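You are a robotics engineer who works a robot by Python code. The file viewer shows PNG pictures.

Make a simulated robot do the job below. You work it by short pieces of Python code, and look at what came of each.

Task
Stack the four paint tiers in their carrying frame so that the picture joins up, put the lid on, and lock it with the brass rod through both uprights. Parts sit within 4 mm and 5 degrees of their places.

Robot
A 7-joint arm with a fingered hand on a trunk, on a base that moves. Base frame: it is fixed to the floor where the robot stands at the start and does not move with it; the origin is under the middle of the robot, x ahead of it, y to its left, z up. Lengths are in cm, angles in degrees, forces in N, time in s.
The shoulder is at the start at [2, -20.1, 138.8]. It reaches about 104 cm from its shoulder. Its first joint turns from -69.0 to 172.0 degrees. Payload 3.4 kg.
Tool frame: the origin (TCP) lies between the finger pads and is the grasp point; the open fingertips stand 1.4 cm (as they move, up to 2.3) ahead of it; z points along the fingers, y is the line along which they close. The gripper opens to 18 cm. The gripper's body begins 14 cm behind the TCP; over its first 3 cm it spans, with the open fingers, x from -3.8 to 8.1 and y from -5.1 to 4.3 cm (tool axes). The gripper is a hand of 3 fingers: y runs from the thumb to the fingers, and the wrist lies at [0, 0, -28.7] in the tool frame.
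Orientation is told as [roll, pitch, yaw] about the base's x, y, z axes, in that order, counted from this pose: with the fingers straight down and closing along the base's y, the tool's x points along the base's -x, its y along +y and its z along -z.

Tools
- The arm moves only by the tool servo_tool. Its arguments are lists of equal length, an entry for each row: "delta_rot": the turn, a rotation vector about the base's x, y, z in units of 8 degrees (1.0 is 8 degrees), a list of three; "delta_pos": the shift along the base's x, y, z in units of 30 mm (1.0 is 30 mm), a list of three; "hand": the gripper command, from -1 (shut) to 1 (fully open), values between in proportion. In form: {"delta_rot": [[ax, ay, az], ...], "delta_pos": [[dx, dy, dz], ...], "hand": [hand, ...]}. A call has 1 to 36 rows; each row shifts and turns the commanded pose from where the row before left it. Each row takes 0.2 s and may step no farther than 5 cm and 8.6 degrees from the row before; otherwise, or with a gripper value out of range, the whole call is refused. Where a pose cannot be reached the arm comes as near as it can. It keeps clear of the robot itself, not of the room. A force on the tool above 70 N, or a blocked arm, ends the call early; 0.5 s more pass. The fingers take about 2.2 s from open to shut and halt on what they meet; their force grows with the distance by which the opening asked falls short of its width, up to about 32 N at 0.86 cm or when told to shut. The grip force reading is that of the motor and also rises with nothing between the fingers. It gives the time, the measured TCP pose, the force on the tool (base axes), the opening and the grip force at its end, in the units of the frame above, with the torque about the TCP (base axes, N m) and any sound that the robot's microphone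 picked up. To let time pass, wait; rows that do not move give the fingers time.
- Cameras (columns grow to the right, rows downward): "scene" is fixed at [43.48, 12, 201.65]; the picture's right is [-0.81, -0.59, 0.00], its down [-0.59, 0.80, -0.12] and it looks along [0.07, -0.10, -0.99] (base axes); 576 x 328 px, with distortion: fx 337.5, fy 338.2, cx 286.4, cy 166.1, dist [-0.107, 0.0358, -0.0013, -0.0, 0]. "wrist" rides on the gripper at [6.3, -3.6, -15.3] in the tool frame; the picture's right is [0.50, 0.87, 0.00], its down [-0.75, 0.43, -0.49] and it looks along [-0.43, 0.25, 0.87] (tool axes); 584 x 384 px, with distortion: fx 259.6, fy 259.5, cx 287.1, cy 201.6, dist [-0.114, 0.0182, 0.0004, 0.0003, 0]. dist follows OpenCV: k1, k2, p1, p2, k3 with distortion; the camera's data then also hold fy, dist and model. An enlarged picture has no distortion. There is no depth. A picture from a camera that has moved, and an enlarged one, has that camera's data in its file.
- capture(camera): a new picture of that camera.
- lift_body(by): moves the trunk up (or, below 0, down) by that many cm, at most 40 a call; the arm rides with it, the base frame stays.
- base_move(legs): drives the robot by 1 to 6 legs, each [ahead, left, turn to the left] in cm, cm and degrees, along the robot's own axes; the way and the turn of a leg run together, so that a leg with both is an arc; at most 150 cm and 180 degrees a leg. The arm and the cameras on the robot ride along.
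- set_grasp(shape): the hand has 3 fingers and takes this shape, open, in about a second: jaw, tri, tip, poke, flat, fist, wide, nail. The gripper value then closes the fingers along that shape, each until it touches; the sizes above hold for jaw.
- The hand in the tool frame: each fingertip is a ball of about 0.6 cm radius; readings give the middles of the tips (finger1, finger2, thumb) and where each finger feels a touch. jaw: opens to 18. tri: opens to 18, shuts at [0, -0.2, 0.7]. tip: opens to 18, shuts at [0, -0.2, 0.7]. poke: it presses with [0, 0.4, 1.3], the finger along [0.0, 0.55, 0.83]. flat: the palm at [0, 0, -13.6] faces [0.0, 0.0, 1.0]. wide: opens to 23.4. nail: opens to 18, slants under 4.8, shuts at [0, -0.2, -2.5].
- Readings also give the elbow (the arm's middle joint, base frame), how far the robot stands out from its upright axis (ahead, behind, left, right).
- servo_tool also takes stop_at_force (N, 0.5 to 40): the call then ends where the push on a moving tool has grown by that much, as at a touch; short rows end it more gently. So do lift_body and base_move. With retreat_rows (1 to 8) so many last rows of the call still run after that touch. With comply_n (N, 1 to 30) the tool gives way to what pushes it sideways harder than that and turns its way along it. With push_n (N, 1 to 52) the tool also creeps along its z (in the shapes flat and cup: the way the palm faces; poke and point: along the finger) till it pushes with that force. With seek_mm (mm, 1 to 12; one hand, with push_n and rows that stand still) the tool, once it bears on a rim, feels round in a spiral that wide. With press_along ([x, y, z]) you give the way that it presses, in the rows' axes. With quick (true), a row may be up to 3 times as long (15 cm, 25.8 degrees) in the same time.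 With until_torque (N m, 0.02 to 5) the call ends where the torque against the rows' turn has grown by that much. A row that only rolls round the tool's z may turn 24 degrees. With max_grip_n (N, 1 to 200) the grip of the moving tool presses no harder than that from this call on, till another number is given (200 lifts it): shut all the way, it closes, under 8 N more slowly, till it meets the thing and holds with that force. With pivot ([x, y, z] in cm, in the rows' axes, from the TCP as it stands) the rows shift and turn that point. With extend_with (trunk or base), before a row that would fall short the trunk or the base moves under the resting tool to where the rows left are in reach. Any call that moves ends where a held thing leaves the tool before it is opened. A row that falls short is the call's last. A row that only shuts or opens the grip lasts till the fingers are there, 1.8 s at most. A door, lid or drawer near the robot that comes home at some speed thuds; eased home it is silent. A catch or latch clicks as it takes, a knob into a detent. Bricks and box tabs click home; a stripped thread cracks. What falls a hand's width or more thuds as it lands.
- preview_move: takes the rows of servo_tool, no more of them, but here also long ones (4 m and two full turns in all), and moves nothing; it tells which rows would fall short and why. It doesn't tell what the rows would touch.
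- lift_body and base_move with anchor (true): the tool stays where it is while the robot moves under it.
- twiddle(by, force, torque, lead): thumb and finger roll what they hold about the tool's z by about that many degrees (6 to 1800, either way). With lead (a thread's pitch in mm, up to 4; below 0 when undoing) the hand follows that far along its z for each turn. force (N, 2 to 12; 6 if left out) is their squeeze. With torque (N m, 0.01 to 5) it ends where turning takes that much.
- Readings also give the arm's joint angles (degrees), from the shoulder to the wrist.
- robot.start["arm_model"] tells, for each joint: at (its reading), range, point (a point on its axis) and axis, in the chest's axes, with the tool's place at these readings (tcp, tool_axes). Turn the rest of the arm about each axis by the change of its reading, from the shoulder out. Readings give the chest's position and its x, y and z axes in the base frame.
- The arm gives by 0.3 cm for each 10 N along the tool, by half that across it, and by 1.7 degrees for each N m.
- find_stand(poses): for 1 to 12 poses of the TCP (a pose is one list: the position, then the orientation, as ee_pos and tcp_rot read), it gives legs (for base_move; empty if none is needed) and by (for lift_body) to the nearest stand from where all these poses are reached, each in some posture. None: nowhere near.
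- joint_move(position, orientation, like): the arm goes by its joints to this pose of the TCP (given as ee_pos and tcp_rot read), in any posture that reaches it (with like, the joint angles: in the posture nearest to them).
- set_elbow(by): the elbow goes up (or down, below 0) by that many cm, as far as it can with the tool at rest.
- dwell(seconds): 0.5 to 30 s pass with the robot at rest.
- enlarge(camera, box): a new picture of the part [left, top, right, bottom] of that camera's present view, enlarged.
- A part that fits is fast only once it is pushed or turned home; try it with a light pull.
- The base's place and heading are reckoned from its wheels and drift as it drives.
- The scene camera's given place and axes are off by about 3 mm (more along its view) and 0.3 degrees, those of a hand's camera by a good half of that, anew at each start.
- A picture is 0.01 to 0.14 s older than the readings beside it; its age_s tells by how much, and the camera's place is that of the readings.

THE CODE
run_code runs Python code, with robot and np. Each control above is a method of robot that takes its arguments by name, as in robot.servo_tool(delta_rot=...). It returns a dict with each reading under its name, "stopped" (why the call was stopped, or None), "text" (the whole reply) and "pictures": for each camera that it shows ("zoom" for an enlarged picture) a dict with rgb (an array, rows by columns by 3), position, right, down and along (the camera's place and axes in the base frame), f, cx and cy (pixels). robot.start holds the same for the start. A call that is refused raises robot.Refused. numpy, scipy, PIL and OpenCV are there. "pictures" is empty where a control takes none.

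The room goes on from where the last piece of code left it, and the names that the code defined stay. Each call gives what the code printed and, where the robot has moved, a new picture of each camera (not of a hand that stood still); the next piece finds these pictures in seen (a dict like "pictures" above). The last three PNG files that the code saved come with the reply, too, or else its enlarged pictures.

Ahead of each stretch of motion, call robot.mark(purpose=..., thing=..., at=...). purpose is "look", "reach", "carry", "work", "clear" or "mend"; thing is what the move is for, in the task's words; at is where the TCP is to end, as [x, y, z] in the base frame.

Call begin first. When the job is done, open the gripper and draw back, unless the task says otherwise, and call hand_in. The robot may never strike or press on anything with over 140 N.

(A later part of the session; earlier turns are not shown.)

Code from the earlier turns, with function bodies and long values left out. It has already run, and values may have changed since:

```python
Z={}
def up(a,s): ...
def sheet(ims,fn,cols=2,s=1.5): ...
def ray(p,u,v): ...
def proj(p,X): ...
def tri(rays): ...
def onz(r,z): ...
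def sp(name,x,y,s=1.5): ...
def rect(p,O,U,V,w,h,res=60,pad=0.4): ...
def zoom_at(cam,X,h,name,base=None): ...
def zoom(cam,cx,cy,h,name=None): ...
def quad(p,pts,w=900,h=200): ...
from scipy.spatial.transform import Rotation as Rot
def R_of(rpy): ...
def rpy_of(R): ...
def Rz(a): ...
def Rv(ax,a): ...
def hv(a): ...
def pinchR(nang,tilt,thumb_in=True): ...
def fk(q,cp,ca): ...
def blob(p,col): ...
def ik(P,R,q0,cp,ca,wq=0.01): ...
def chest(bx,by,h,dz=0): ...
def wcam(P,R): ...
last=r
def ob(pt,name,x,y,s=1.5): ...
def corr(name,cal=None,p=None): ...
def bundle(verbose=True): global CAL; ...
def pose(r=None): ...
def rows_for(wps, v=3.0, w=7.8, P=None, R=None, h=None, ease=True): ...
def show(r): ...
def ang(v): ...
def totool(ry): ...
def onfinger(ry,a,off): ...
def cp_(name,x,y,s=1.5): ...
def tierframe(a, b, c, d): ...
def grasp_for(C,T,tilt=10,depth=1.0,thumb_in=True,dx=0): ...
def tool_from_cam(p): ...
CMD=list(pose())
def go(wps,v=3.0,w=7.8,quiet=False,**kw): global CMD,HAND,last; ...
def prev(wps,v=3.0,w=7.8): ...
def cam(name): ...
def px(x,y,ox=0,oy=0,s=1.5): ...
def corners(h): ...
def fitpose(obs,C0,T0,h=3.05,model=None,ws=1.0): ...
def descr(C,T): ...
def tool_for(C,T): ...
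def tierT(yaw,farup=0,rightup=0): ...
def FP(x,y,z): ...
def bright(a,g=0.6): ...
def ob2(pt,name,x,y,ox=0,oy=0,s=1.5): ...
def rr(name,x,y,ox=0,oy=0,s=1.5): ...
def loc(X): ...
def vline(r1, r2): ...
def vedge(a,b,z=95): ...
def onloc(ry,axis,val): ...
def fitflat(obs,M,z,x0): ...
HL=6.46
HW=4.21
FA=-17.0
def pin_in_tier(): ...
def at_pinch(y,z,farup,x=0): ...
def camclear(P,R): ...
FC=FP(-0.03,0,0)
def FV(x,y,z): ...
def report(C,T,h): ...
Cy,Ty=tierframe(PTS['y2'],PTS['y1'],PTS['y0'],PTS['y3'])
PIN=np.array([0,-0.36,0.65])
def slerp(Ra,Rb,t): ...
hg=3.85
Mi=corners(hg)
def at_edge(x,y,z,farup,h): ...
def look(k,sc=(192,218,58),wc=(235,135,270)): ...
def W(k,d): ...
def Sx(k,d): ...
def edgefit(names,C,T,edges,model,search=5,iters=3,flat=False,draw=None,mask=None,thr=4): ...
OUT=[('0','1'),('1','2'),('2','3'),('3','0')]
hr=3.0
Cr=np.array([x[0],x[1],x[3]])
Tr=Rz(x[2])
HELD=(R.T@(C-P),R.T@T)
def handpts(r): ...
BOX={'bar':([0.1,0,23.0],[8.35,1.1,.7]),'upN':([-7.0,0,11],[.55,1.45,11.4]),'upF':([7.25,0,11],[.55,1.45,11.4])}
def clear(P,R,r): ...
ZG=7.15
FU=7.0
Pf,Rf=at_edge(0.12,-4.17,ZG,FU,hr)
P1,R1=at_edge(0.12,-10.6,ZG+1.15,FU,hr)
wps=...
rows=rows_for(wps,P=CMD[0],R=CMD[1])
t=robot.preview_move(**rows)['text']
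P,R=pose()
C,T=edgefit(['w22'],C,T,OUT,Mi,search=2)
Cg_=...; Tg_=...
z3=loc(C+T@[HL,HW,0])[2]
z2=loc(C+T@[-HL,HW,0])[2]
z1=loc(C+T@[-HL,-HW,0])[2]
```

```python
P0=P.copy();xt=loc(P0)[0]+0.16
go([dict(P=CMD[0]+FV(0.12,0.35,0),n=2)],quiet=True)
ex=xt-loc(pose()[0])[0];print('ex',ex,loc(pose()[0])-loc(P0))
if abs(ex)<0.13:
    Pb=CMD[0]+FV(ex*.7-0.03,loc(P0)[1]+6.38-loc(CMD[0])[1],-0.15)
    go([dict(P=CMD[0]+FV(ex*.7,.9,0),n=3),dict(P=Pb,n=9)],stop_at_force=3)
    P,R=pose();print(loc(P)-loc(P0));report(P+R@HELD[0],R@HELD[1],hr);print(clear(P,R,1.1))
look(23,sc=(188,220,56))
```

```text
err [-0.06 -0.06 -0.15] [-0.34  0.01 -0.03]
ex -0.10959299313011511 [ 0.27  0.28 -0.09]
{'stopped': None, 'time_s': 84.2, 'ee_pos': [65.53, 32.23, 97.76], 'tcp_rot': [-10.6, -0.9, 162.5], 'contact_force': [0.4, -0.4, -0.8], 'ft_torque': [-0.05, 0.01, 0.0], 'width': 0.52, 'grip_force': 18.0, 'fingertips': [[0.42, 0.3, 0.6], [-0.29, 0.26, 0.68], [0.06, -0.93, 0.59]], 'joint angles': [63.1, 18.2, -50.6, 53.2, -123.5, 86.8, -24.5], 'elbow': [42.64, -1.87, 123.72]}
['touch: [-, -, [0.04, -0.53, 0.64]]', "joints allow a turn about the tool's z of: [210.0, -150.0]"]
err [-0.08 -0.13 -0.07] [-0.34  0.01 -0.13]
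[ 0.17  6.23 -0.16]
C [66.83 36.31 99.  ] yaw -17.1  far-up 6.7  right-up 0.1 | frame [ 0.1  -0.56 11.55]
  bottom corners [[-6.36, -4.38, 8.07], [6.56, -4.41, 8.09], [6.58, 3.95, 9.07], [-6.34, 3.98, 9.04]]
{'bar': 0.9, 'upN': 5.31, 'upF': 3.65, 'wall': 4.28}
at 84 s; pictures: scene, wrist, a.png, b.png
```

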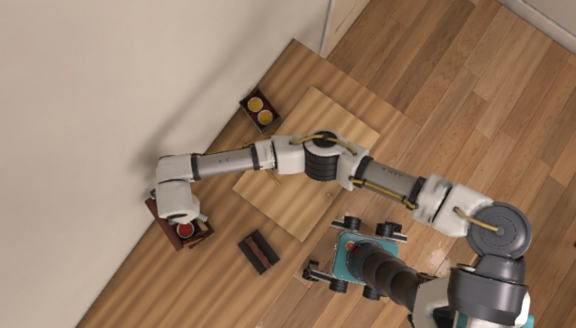

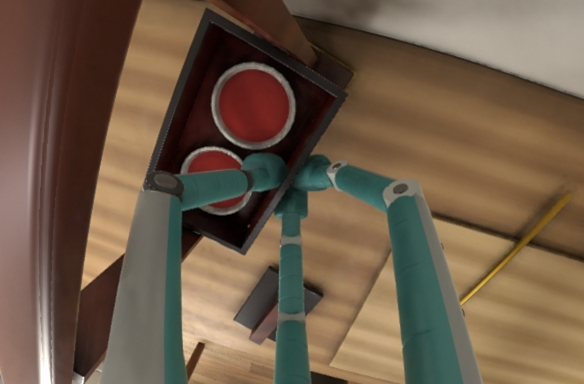

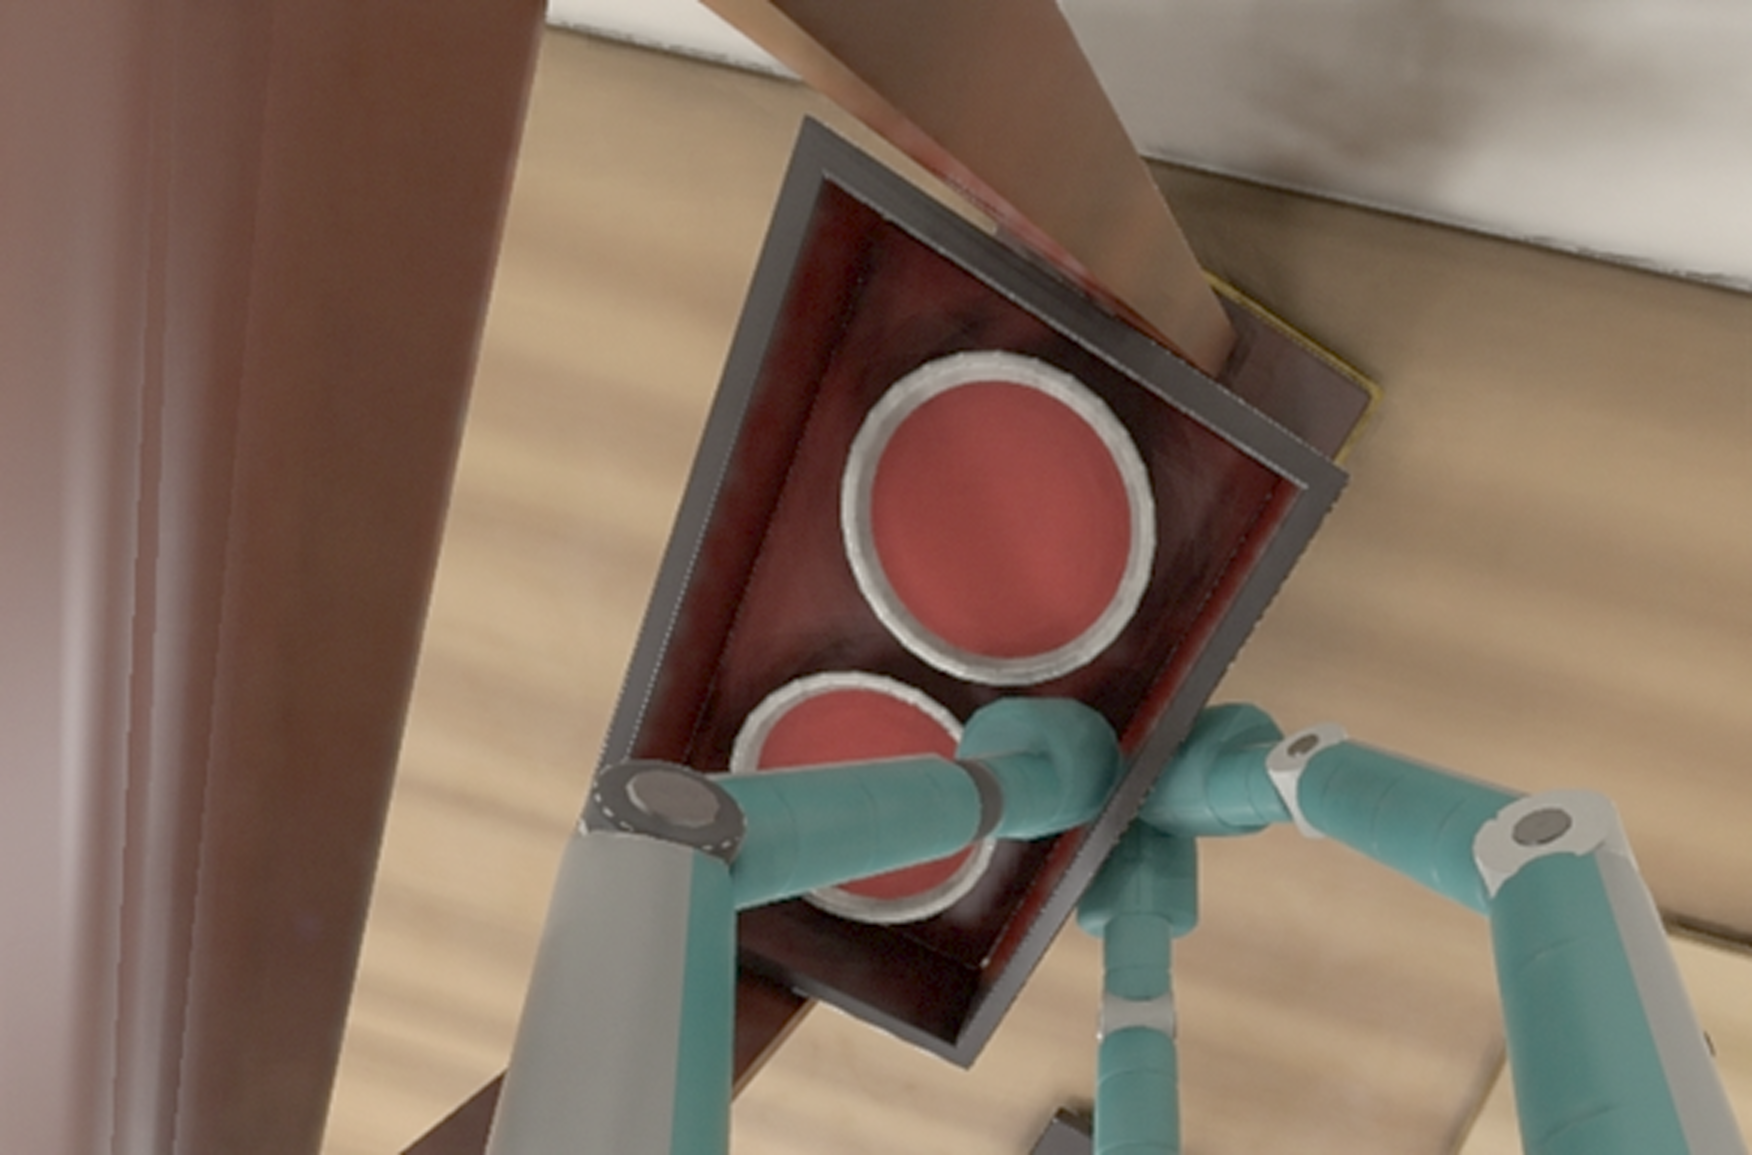

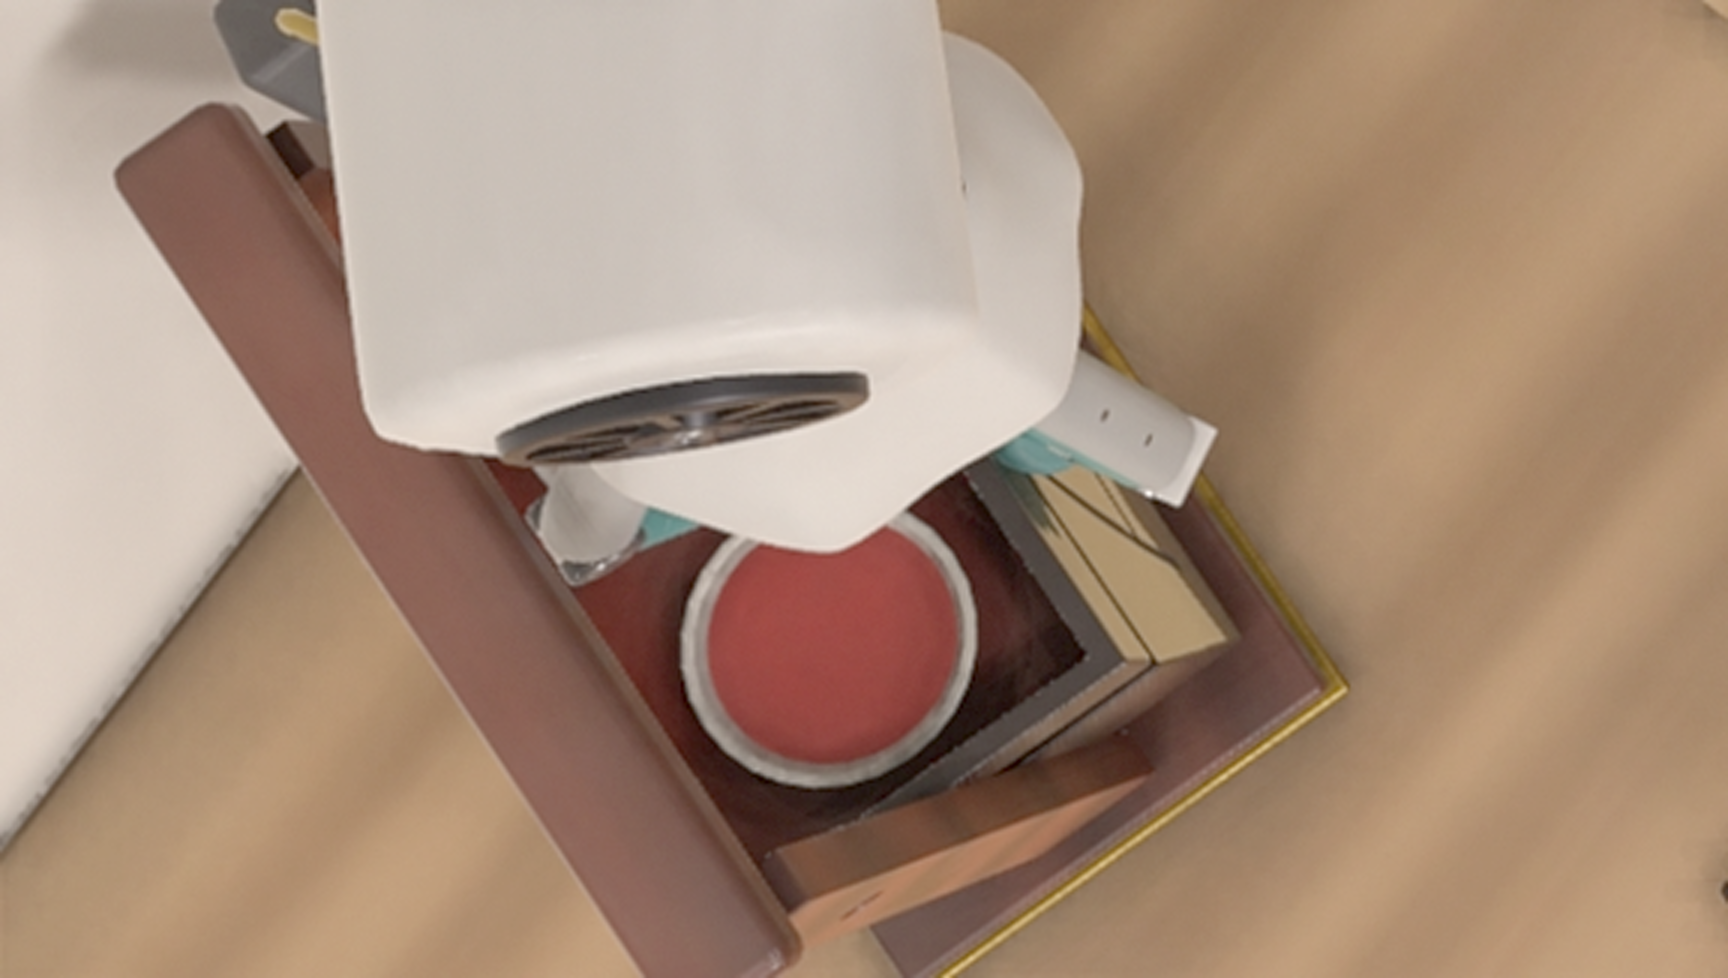

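```python
g=onloc(rr('s23',1150,661,s=3),2,8.07);b=onloc(rr('s20',1160,662,s=3),2,ZG);print(g,b,g-b)
d=b-g+[0.05,0.0,0]
go([dict(P=CMD[0]+FV(d[0],d[1],-0.15),n=1),dict(P=CMD[0]+FV(d[0],d[1],-1.0),n=4)],stop_at_force=2.5)
P,R=pose();report(P+R@HELD[0],R@HELD[1],hr)
zoom('scene',188,220,56,'s24');sheet([bright(Z['s24']['rgb'])],'b.png',cols=1,s=3)
```

```text
[-6.45 -4.51  8.07] [-6.49 -4.43  7.15] [ 0.04 -0.08  0.92]
{'stopped': None, 'time_s': 85.6, 'ee_pos': [65.5, 32.35, 96.68], 'tcp_rot': [-10.6, -0.9, 162.5], 'contact_force': [-0.6, 0.5, -2.0], 'ft_torque': [-0.07, -0.01, -0.02], 'width': 0.52, 'grip_force': 18.0, 'fingertips': [[0.42, 0.3, 0.6], [-0.29, 0.26, 0.68], [0.06, -0.93, 0.59]], 'joint angles': [62.6, 17.9, -50.8, 52.4, -123.7, 85.8, -24.9], 'elbow': [42.81, -1.67, 123.31]}
['touch: [-, -, [-0.01, -0.56, 0.66]]', "joints allow a turn about the tool's z of: [210.0, -150.0]"]
err [-0.14 -0.09 -0.15] [-0.34  0.01 -0.13]
C [66.8  36.43 97.92] yaw -17.1  far-up 6.7  right-up 0.1 | frame [ 0.04 -0.45 10.47]
  bottom corners [[-6.42, -4.27, 6.99], [6.5, -4.3, 7.01], [6.51, 4.06, 7.99], [-6.41, 4.09, 7.96]]
at 86 s; pictures: scene, wrist, b.png
```

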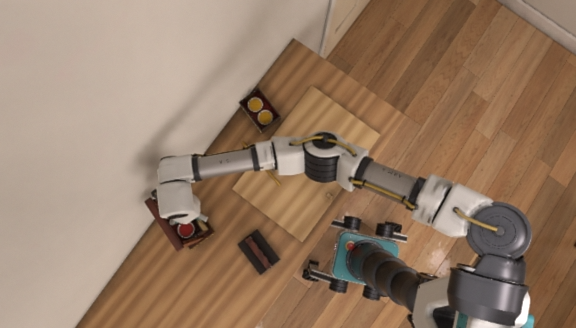

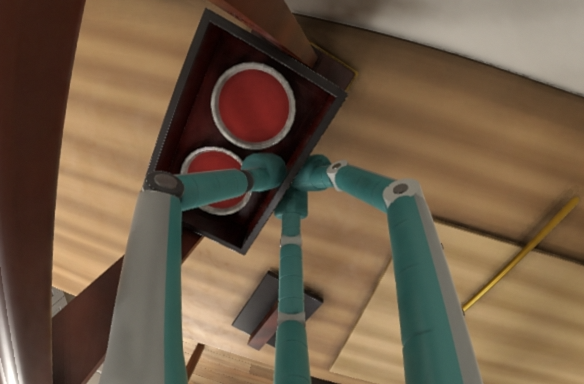

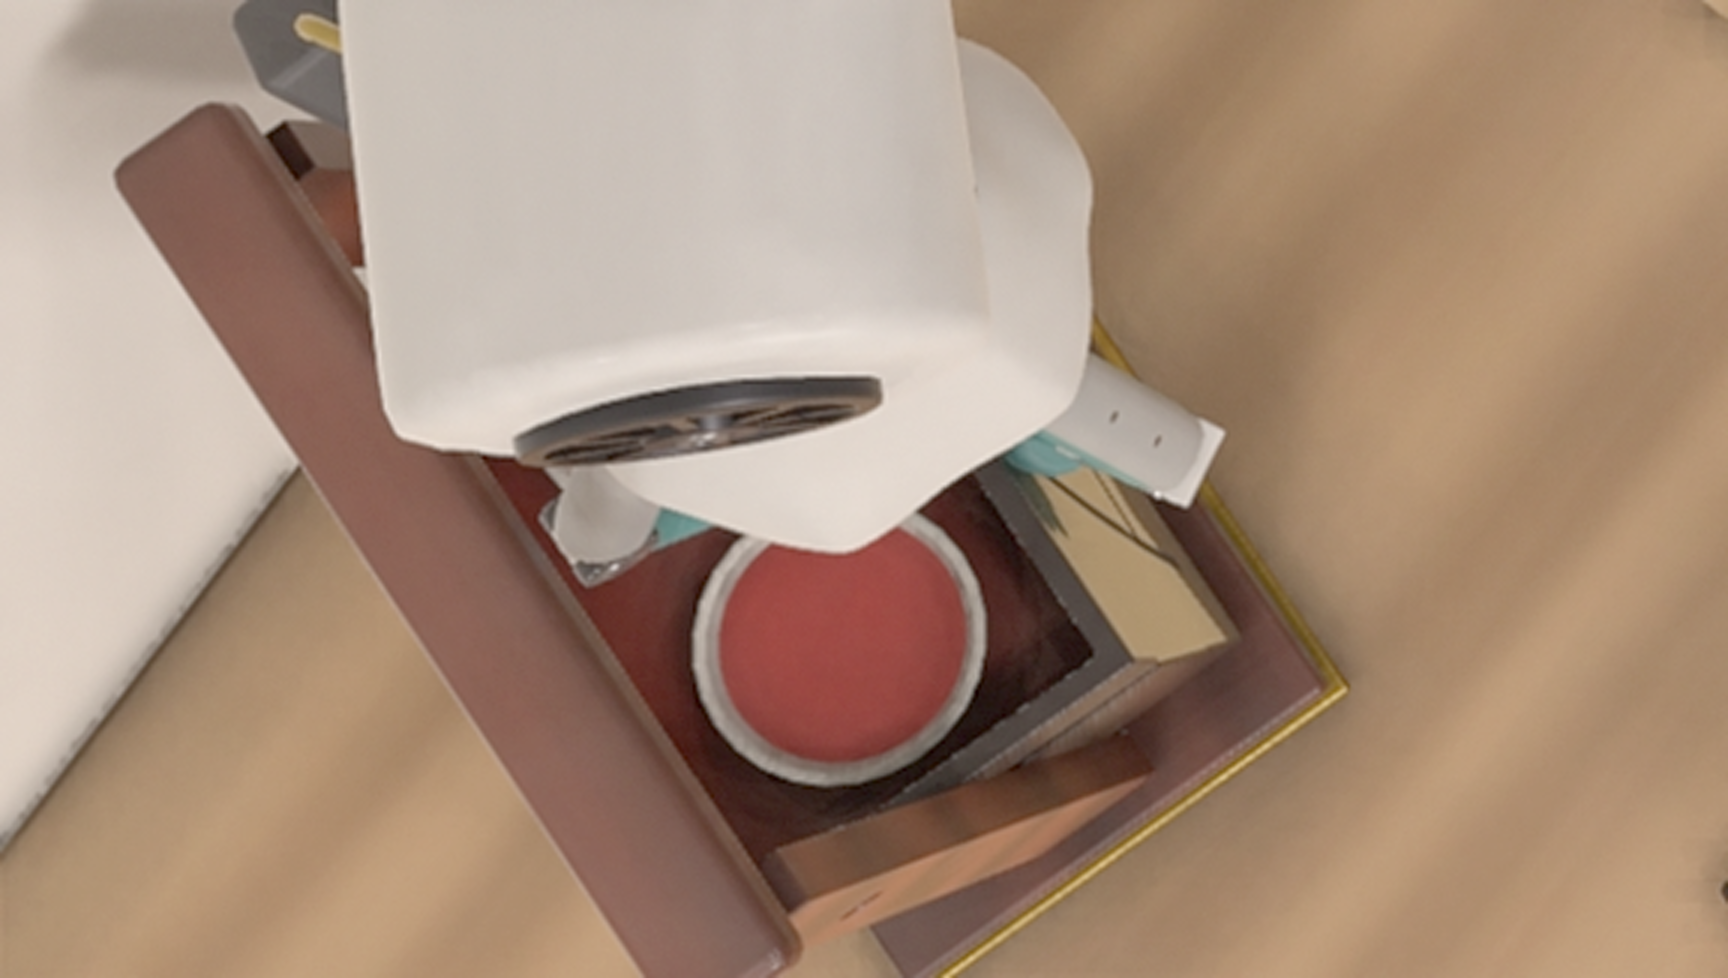

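```python
go([dict(P=CMD[0]+FV(0,0.03,-0.15),n=1),dict(n=1)],max_grip_n=6,quiet=True)
robot.mark(purpose='clear',thing='red paint tier',at=[float(x) for x in CMD[0]])
go([dict(P=CMD[0]+FV(0,0.15,0),h=-0.74,n=1),dict(n=1)],max_grip_n=200)
look(25,sc=(188,220,56))
```

```text
err [-0.21 -0.23 -0.1 ] [-0.25 -0.02 -0.13]
{'stopped': None, 'time_s': 87.5, 'ee_pos': [65.6, 32.36, 96.51], 'tcp_rot': [-10.7, -0.9, 162.5], 'contact_force': [-0.4, 0.6, -0.4], 'ft_torque': [0.01, -0.01, 0.01], 'width': 2.44, 'grip_force': 0.0, 'fingertips': [[1.49, 0.89, 0.71], [-1.56, 0.87, 0.69], [-0.03, -1.85, 0.68]], 'joint angles': [62.6, 17.7, -50.9, 51.9, -123.7, 85.4, -25.1], 'elbow': [42.62, -1.47, 123.35]}
["joints allow a turn about the tool's z of: [210.0, -150.0]"]
err [-0.09 -0.25 -0.17] [-0.25 -0.02 -0.13]
at 88 s; pictures: scene, wrist, a.png, b.png
```

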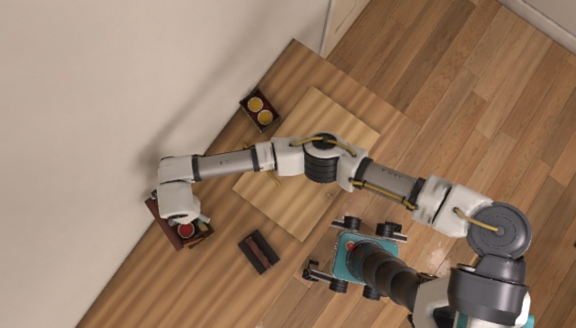

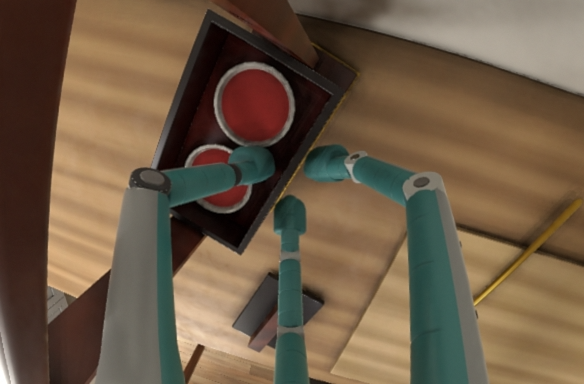

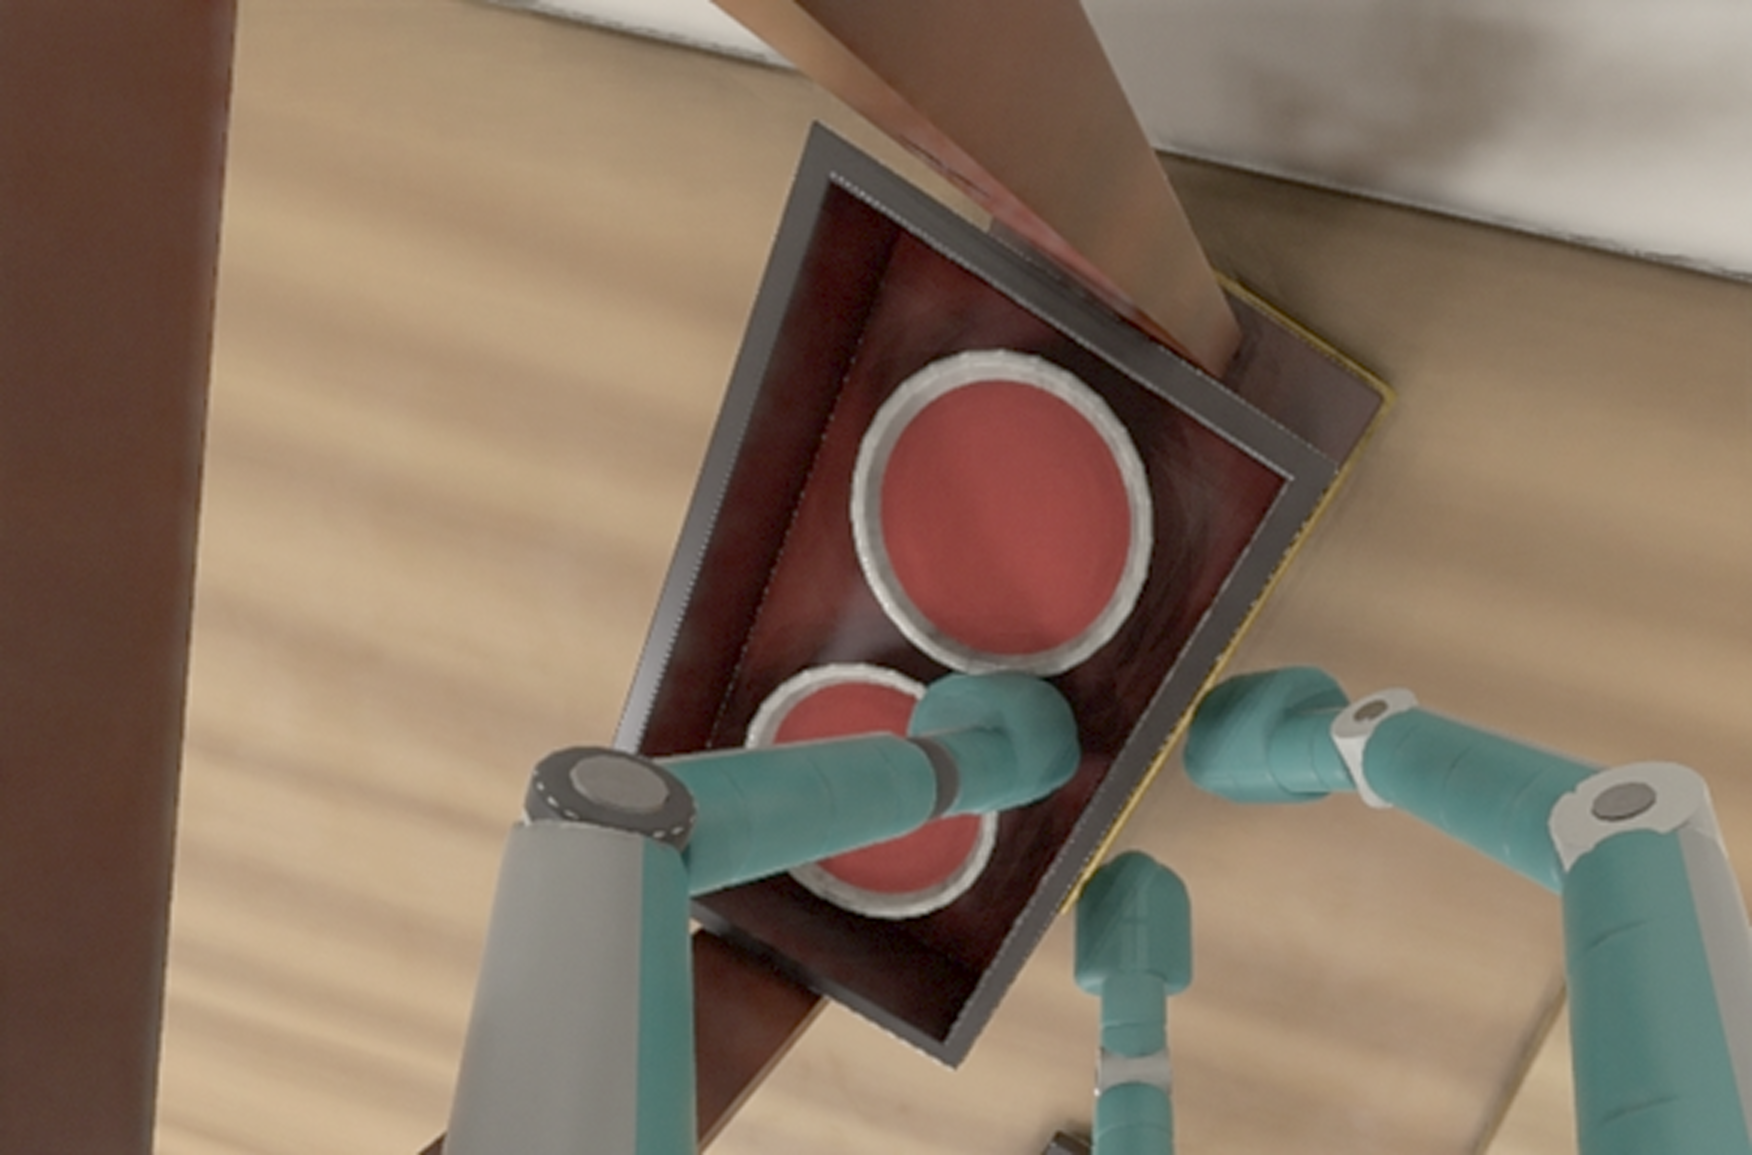

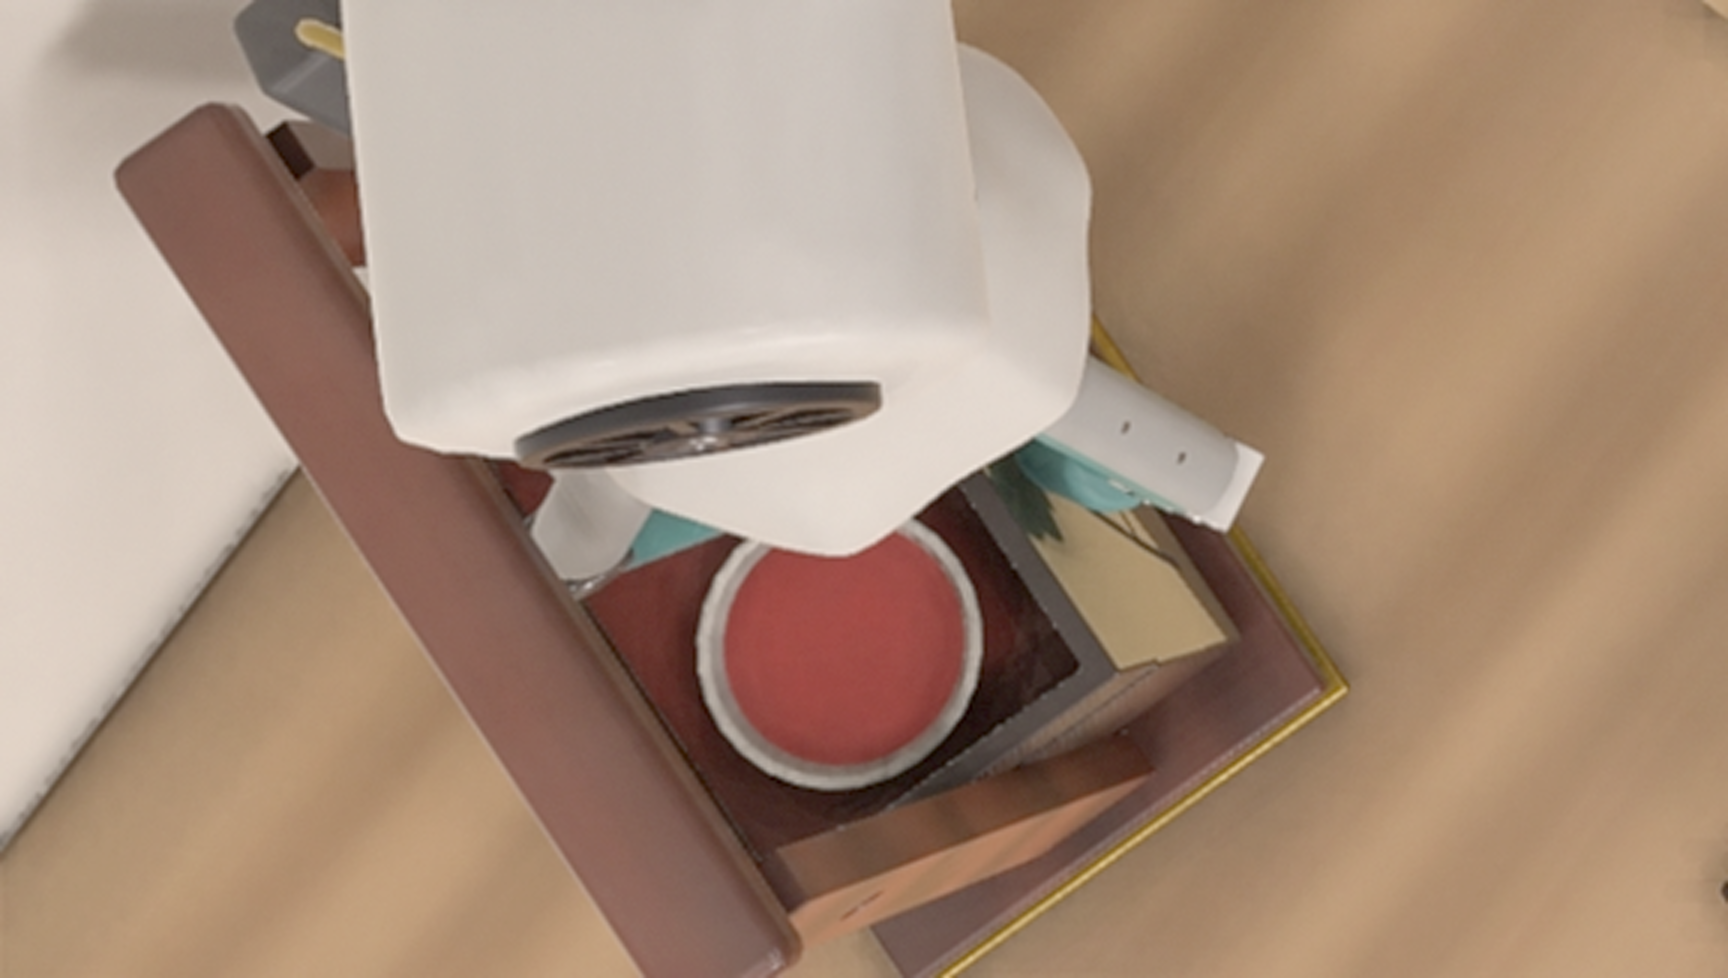

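```python
x=fitflat(W(25,{'3':(815,118),'0':(1338,467),'1':(955,1071)}),Mi,None,[67,37,-17,97.5]);print(loc([x[0],x[1],x[3]]))
ZR=loc([x[0],x[1],x[3]])[2]
print('table edge',onz(rr('w22',1752,176,s=3),85.85),onz(rr('w22',1100,32,s=3),85.85),onz(rr('w25',1750,281,s=3),85.85),onz(rr('s_yellow',1000-864,402),85.85),onz(rr('s_yellow',1295-864,5),85.85),onz(rr('w1_yellow',520,570),85.85))
hy=3.43
cp,ca=np.array(last['chest position']),last['chest axes'];q=np.array(last['joint angles'])
def graspL(C,T,tilt,lean,depth,thumb_in,dx=0):
    R=T@Rv([0,1,0],lean)@pinchR(-90,tilt,thumb_in)
    return C+T@np.array([dx,-HW+0.225,-depth])-R@PIN,R
Ty=Rz(ang(Ty[:,0]))
for ti,tilt,lean,tf in[(True,9,6,25),(True,9,9,25),(False,10,12,14),(False,10,15,14),(False,6,13,14),(False,10,15,18)]:
    Pg,Rg=graspL(Cy,Ty,tilt,lean,1.1,ti)
    Pf,Rf=graspL(FP(0.08,0,ZR+hy),tierT(FA),tf,lean,1.3,ti)
    q0=q.copy();q0[6]=130 if ti else -48;qg,eg=ik(Pg,Rg,q0,cp,ca,.003)
    q0[6]=-25 if ti else 153;qf,ef=ik(Pf,Rf,q0,cp,ca,.003)
    print(ti,tilt,lean,tf,'pick wall',clear(Pg,Rg,1.8)['wall'],qg.round(0),round(eg,2),'\n   place',clear(Pf+[0,0,.9],Rf,1.1),'open+2',clear(Pf+[0,0,2],Rf,1.8)['bar'],qf.round(0),round(ef,2))
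```

```text
rms 0.009 [ 66.93  36.8  -17.02  97.41]
[ 0.06 -0.06  9.96]
table edge [77.61 17.18 85.85] [77.4  32.43 85.85] [77.46 22.94 85.85] [77.36  3.68 85.85] [ 78.04 -16.45  85.85] [77.59  0.01 85.85]
True 9 6 25 pick wall 0.55 [  55.   43.  -52.   55. -128.   87.  135.] 0.0 
   place {'bar': 0.83, 'upN': 5.78, 'upF': 4.94, 'wall': 4.0} open+2 0.48 [  56.   25.  -43.   61. -115.   79.  -28.] 0.0
True 9 9 25 pick wall 0.96 [  53.   45.  -52.   60. -129.   86.  139.] 0.0 
   place {'bar': 0.83, 'upN': 5.79, 'upF': 4.47, 'wall': 3.21} open+2 0.48 [  56.   24.  -41.   58. -113.   80.  -30.] 0.0
False 10 12 14 pick wall 0.26 [  52.   46.  -53.   64. -131.   85.  -38.] 0.0 
   place {'bar': 0.99, 'upN': 3.15, 'upF': 0.67, 'wall': 3.41} open+2 0.84 [  66.   15.  -44.   39. -116.   89.  145.] 0.0
False 10 15 14 pick wall 1.13 [  51.   47.  -54.   67. -133.   84.  -35.] 0.0 
   place {'bar': 0.99, 'upN': 3.61, 'upF': 0.64, 'wall': 1.93} open+2 0.84 [  67.   14.  -43.   33. -115.   89.  142.] 0.0
False 6 13 14 pick wall 0.94 [  50.   49.  -52.   67. -129.   82.  -38.] 0.0 
   place {'bar': 0.99, 'upN': 3.3, 'upF': 0.65, 'wall': 2.91} open+2 0.84 [  67.   15.  -44.   37. -116.   89.  144.] 0.0
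False 10 15 18 pick wall 1.13 [  51.   47.  -54.   67. -133.   84.  -35.] 0.0 
   place {'bar': 1.59, 'upN': 3.85, 'upF': 1.24, 'wall': 2.67} open+2 1.3 [  64.   17.  -42.   40. -113.   87.  144.] 0.0
at 88 s; pictures: none, as the robot has not moved
```

```python
def wallx(y): return 77.85-0.0122*(y+4)
def clear(P,R,r,extra=None):
    S=handpts(r);Xw=P+S[:,:3]@R.T;X=(Xw-FC)@Rz(FA);o={}
    for k,(c,h) in BOX.items():
        d=np.abs(X-c)-h;o[k]=round(float((np.linalg.norm(np.maximum(d,0),axis=1)+np.minimum(d.max(1),0)-S[:,3]).min()),2)
    o['wall']=round(float((wallx(Xw[:,1])-Xw[:,0]-S[:,3]).min()),2)
    return o
def pathcheck(wps,r,P=None,R=None,verbose=False,held=None):
    if P is None: P,R=CMD
    rows=rows_for(wps,P=P,R=R);m={};P=P.copy()
    for i,(dp,dr) in enumerate(zip(rows['delta_pos'],rows['delta_rot'])):
        P=P+np.array(dp)*3;R=Rot.from_rotvec(np.radians(np.array(dr)*8)).as_matrix()@R
        c=clear(P,R,r)
        if held is not None:
            X=P+(HELD[0]+np.array(held)@HELD[1].T)@R.T;c['held_wall']=round(float((wallx(X[:,1])-X[:,0]).min()),2);c['held_z']=round(float(X[:,2].min()),2)
        if verbose: print(i,loc(P),c)
        for k in c:
            if k not in m or c[k]<m[k][0]: m[k]=(c[k],i)
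    print(m,'max step',np.max(np.linalg.norm(rows['delta_pos'],axis=1)*3).round(2),np.max(np.linalg.norm(rows['delta_rot'],axis=1)*8).round(2),len(rows['hand']))
def about(P,R,Q,pt):
    X=P+R@pt;R2=Q@R;return X-R2@pt,R2
Pg,Rg=graspL(Cy,Ty,10,13,1.05,False,dx=0.8);print(Pg,rpy_of(Rg),clear(Pg,Rg,1.8))
P,R=CMD
Pa,Ra=about(P,R,Rv(FV(1,0,0),5),np.array([0,-1.85,.7]));Pb,Rb=about(P,R,Rv(FV(1,0,0),8),np.array([0,-1.85,.7]))
w1=[dict(P=Pa+[0,0,1.1],R=Ra,n=2),dict(P=Pb+FV(0,-.2,2.3),R=Rb,n=2),dict(P=Pb+FV(0,-3.5,2.9),R=Rb,n=2)]
Pup=Pg+[-0.3,0,5]
w2=[dict(P=Pb+FV(0,-11,2.5),R=slerp(Rb,Rg,.2),n=3),dict(P=Pup+[-2.5,4,1.2],R=slerp(Rb,Rg,.9),n=8),dict(P=Pup,R=Rg,n=3)]
pathcheck(w1+w2,1.85,verbose=True);prev(w1+w2)
```

```text
[70.65 -4.07 89.38] [ 10.    13.   164.68] {'bar': 27.49, 'upN': 30.84, 'upF': 27.4, 'wall': 0.8}
0 [ 0.1  -4.44  9.69] {'bar': 1.05, 'upN': 5.29, 'upF': 3.37, 'wall': 3.46}
1 [ 0.1  -4.46 10.16] {'bar': 1.1, 'upN': 5.46, 'upF': 4.18, 'wall': 3.68}
2 [ 0.1  -4.56 10.71] {'bar': 1.0, 'upN': 5.52, 'upF': 4.93, 'wall': 3.85}
3 [ 0.1  -4.66 11.26] {'bar': 0.89, 'upN': 5.59, 'upF': 5.58, 'wall': 4.01}
4 [ 0.1  -6.31 11.56] {'bar': 1.89, 'upN': 6.1, 'upF': 5.81, 'wall': 4.51}
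5 [ 0.1  -7.96 11.86] {'bar': 3.18, 'upN': 6.68, 'upF': 6.43, 'wall': 5.01}
6 [  0.1  -10.46  11.72] {'bar': 5.35, 'upN': 7.81, 'upF': 7.79, 'wall': 5.87}
7 [  0.1  -12.96  11.59] {'bar': 7.55, 'upN': 9.29, 'upF': 9.46, 'wall': 6.72}
8 [  0.1  -15.46  11.46] {'bar': 9.76, 'upN': 11.0, 'upF': 11.3, 'wall': 7.58}
9 [  1.55 -17.91  11.04] {'bar': 11.92, 'upN': 13.43, 'upF': 12.48, 'wall': 7.06}
10 [  3.   -20.36  10.62] {'bar': 14.09, 'upN': 15.88, 'upF': 13.97, 'wall': 6.55}
11 [  4.46 -22.81  10.21] {'bar': 16.27, 'upN': 18.33, 'upF': 15.71, 'wall': 6.03}
12 [  5.91 -25.26   9.79] {'bar': 18.47, 'upN': 20.8, 'upF': 17.61, 'wall': 5.52}
13 [  7.36 -27.7    9.37] {'bar': 20.69, 'upN': 23.28, 'upF': 19.65, 'wall': 5.0}
14 [  8.81 -30.15   8.96] {'bar': 22.92, 'upN': 25.77, 'upF': 21.77, 'wall': 4.48}
15 [ 10.26 -32.6    8.54] {'bar': 25.17, 'upN': 28.28, 'upF': 23.93, 'wall': 3.95}
16 [ 11.71 -35.05   8.13] {'bar': 27.06, 'upN': 29.64, 'upF': 26.16, 'wall': 3.43}
17 [ 12.9  -36.08   7.73] {'bar': 27.5, 'upN': 30.41, 'upF': 27.2, 'wall': 2.65}
18 [ 14.09 -37.11   7.33] {'bar': 27.97, 'upN': 31.22, 'upF': 27.99, 'wall': 1.88}
19 [ 15.27 -38.14   6.93] {'bar': 28.48, 'upN': 32.06, 'upF': 28.49, 'wall': 1.1}
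{'bar': (0.89, 3), 'upN': (5.29, 0), 'upF': (3.37, 0), 'wall': (1.1, 19)} max step 2.88 2.8 20
20 rows
every row is in reach
fingertips at the last pose, as now bent (base frame): [[71.5, -5.6, 94.0], [68.7, -4.8, 93.3], [70.9, -2.6, 93.2]]
at 88 s; pictures: scene, wrist
```

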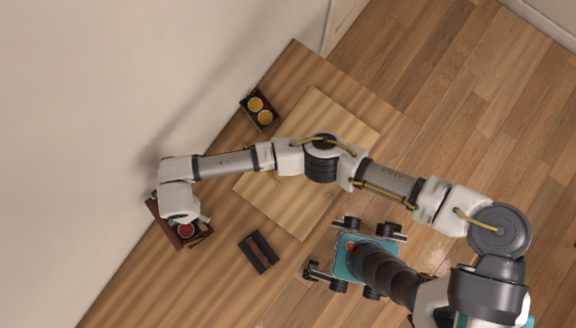

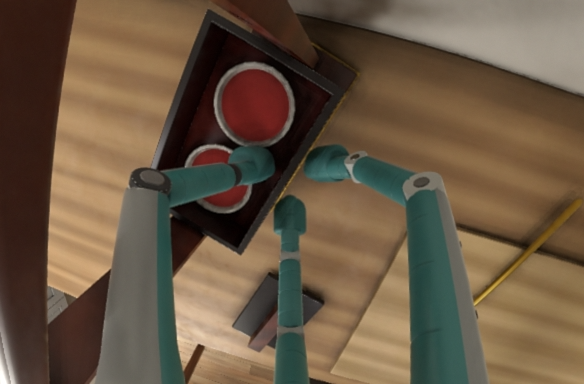

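```python
Pup=Pg+Ty@np.array([1.15,0,4.9])
w2=[dict(P=Pb+FV(0,-11,2.5),R=slerp(Rb,Rg,.2),n=3),dict(P=Pup+[-2,4,1.2],R=slerp(Rb,Rg,.9),n=8),dict(P=Pup,R=Rg,n=3)]
robot.mark(purpose='clear',thing='red paint tier',at=[float(x) for x in w1[-1]['P']])
go(w1,quiet=True)
robot.mark(purpose='reach',thing='yellow paint tier (top of the picture)',at=[float(x) for x in Pg])
go(w2)
look(26,sc=(240,110,110),wc=(330,200,300))
zoom('scene',188,220,56,'s26f');sheet([bright(Z['s26f']['rgb'])],'c.png',cols=1,s=3)
```

```text
err [-0.1 -0.2 -0.3] [-0.24  0.35  0.03]
{'stopped': None, 'time_s': 92.9, 'ee_pos': [69.57, -3.99, 94.13], 'tcp_rot': [10.2, 12.9, 164.6], 'contact_force': [0.4, 0.3, 0.4], 'ft_torque': [-0.02, 0.0, -0.02], 'width': 2.41, 'grip_force': 0.0, 'fingertips': [[1.49, 0.89, 0.71], [-1.62, 0.88, 0.73], [0.0, -1.77, 0.77]], 'joint angles': [54.4, 50.3, -54.4, 75.2, -129.4, 92.1, -32.1], 'elbow': [39.98, -23.29, 124.86]}
["joints allow a turn about the tool's z of: [220.0, -140.0]"]
err [ 0.03 -0.23 -0.15] [-0.16  0.15 -0.13]
at 93 s; pictures: scene, wrist, a.png, b.png, c.png
```

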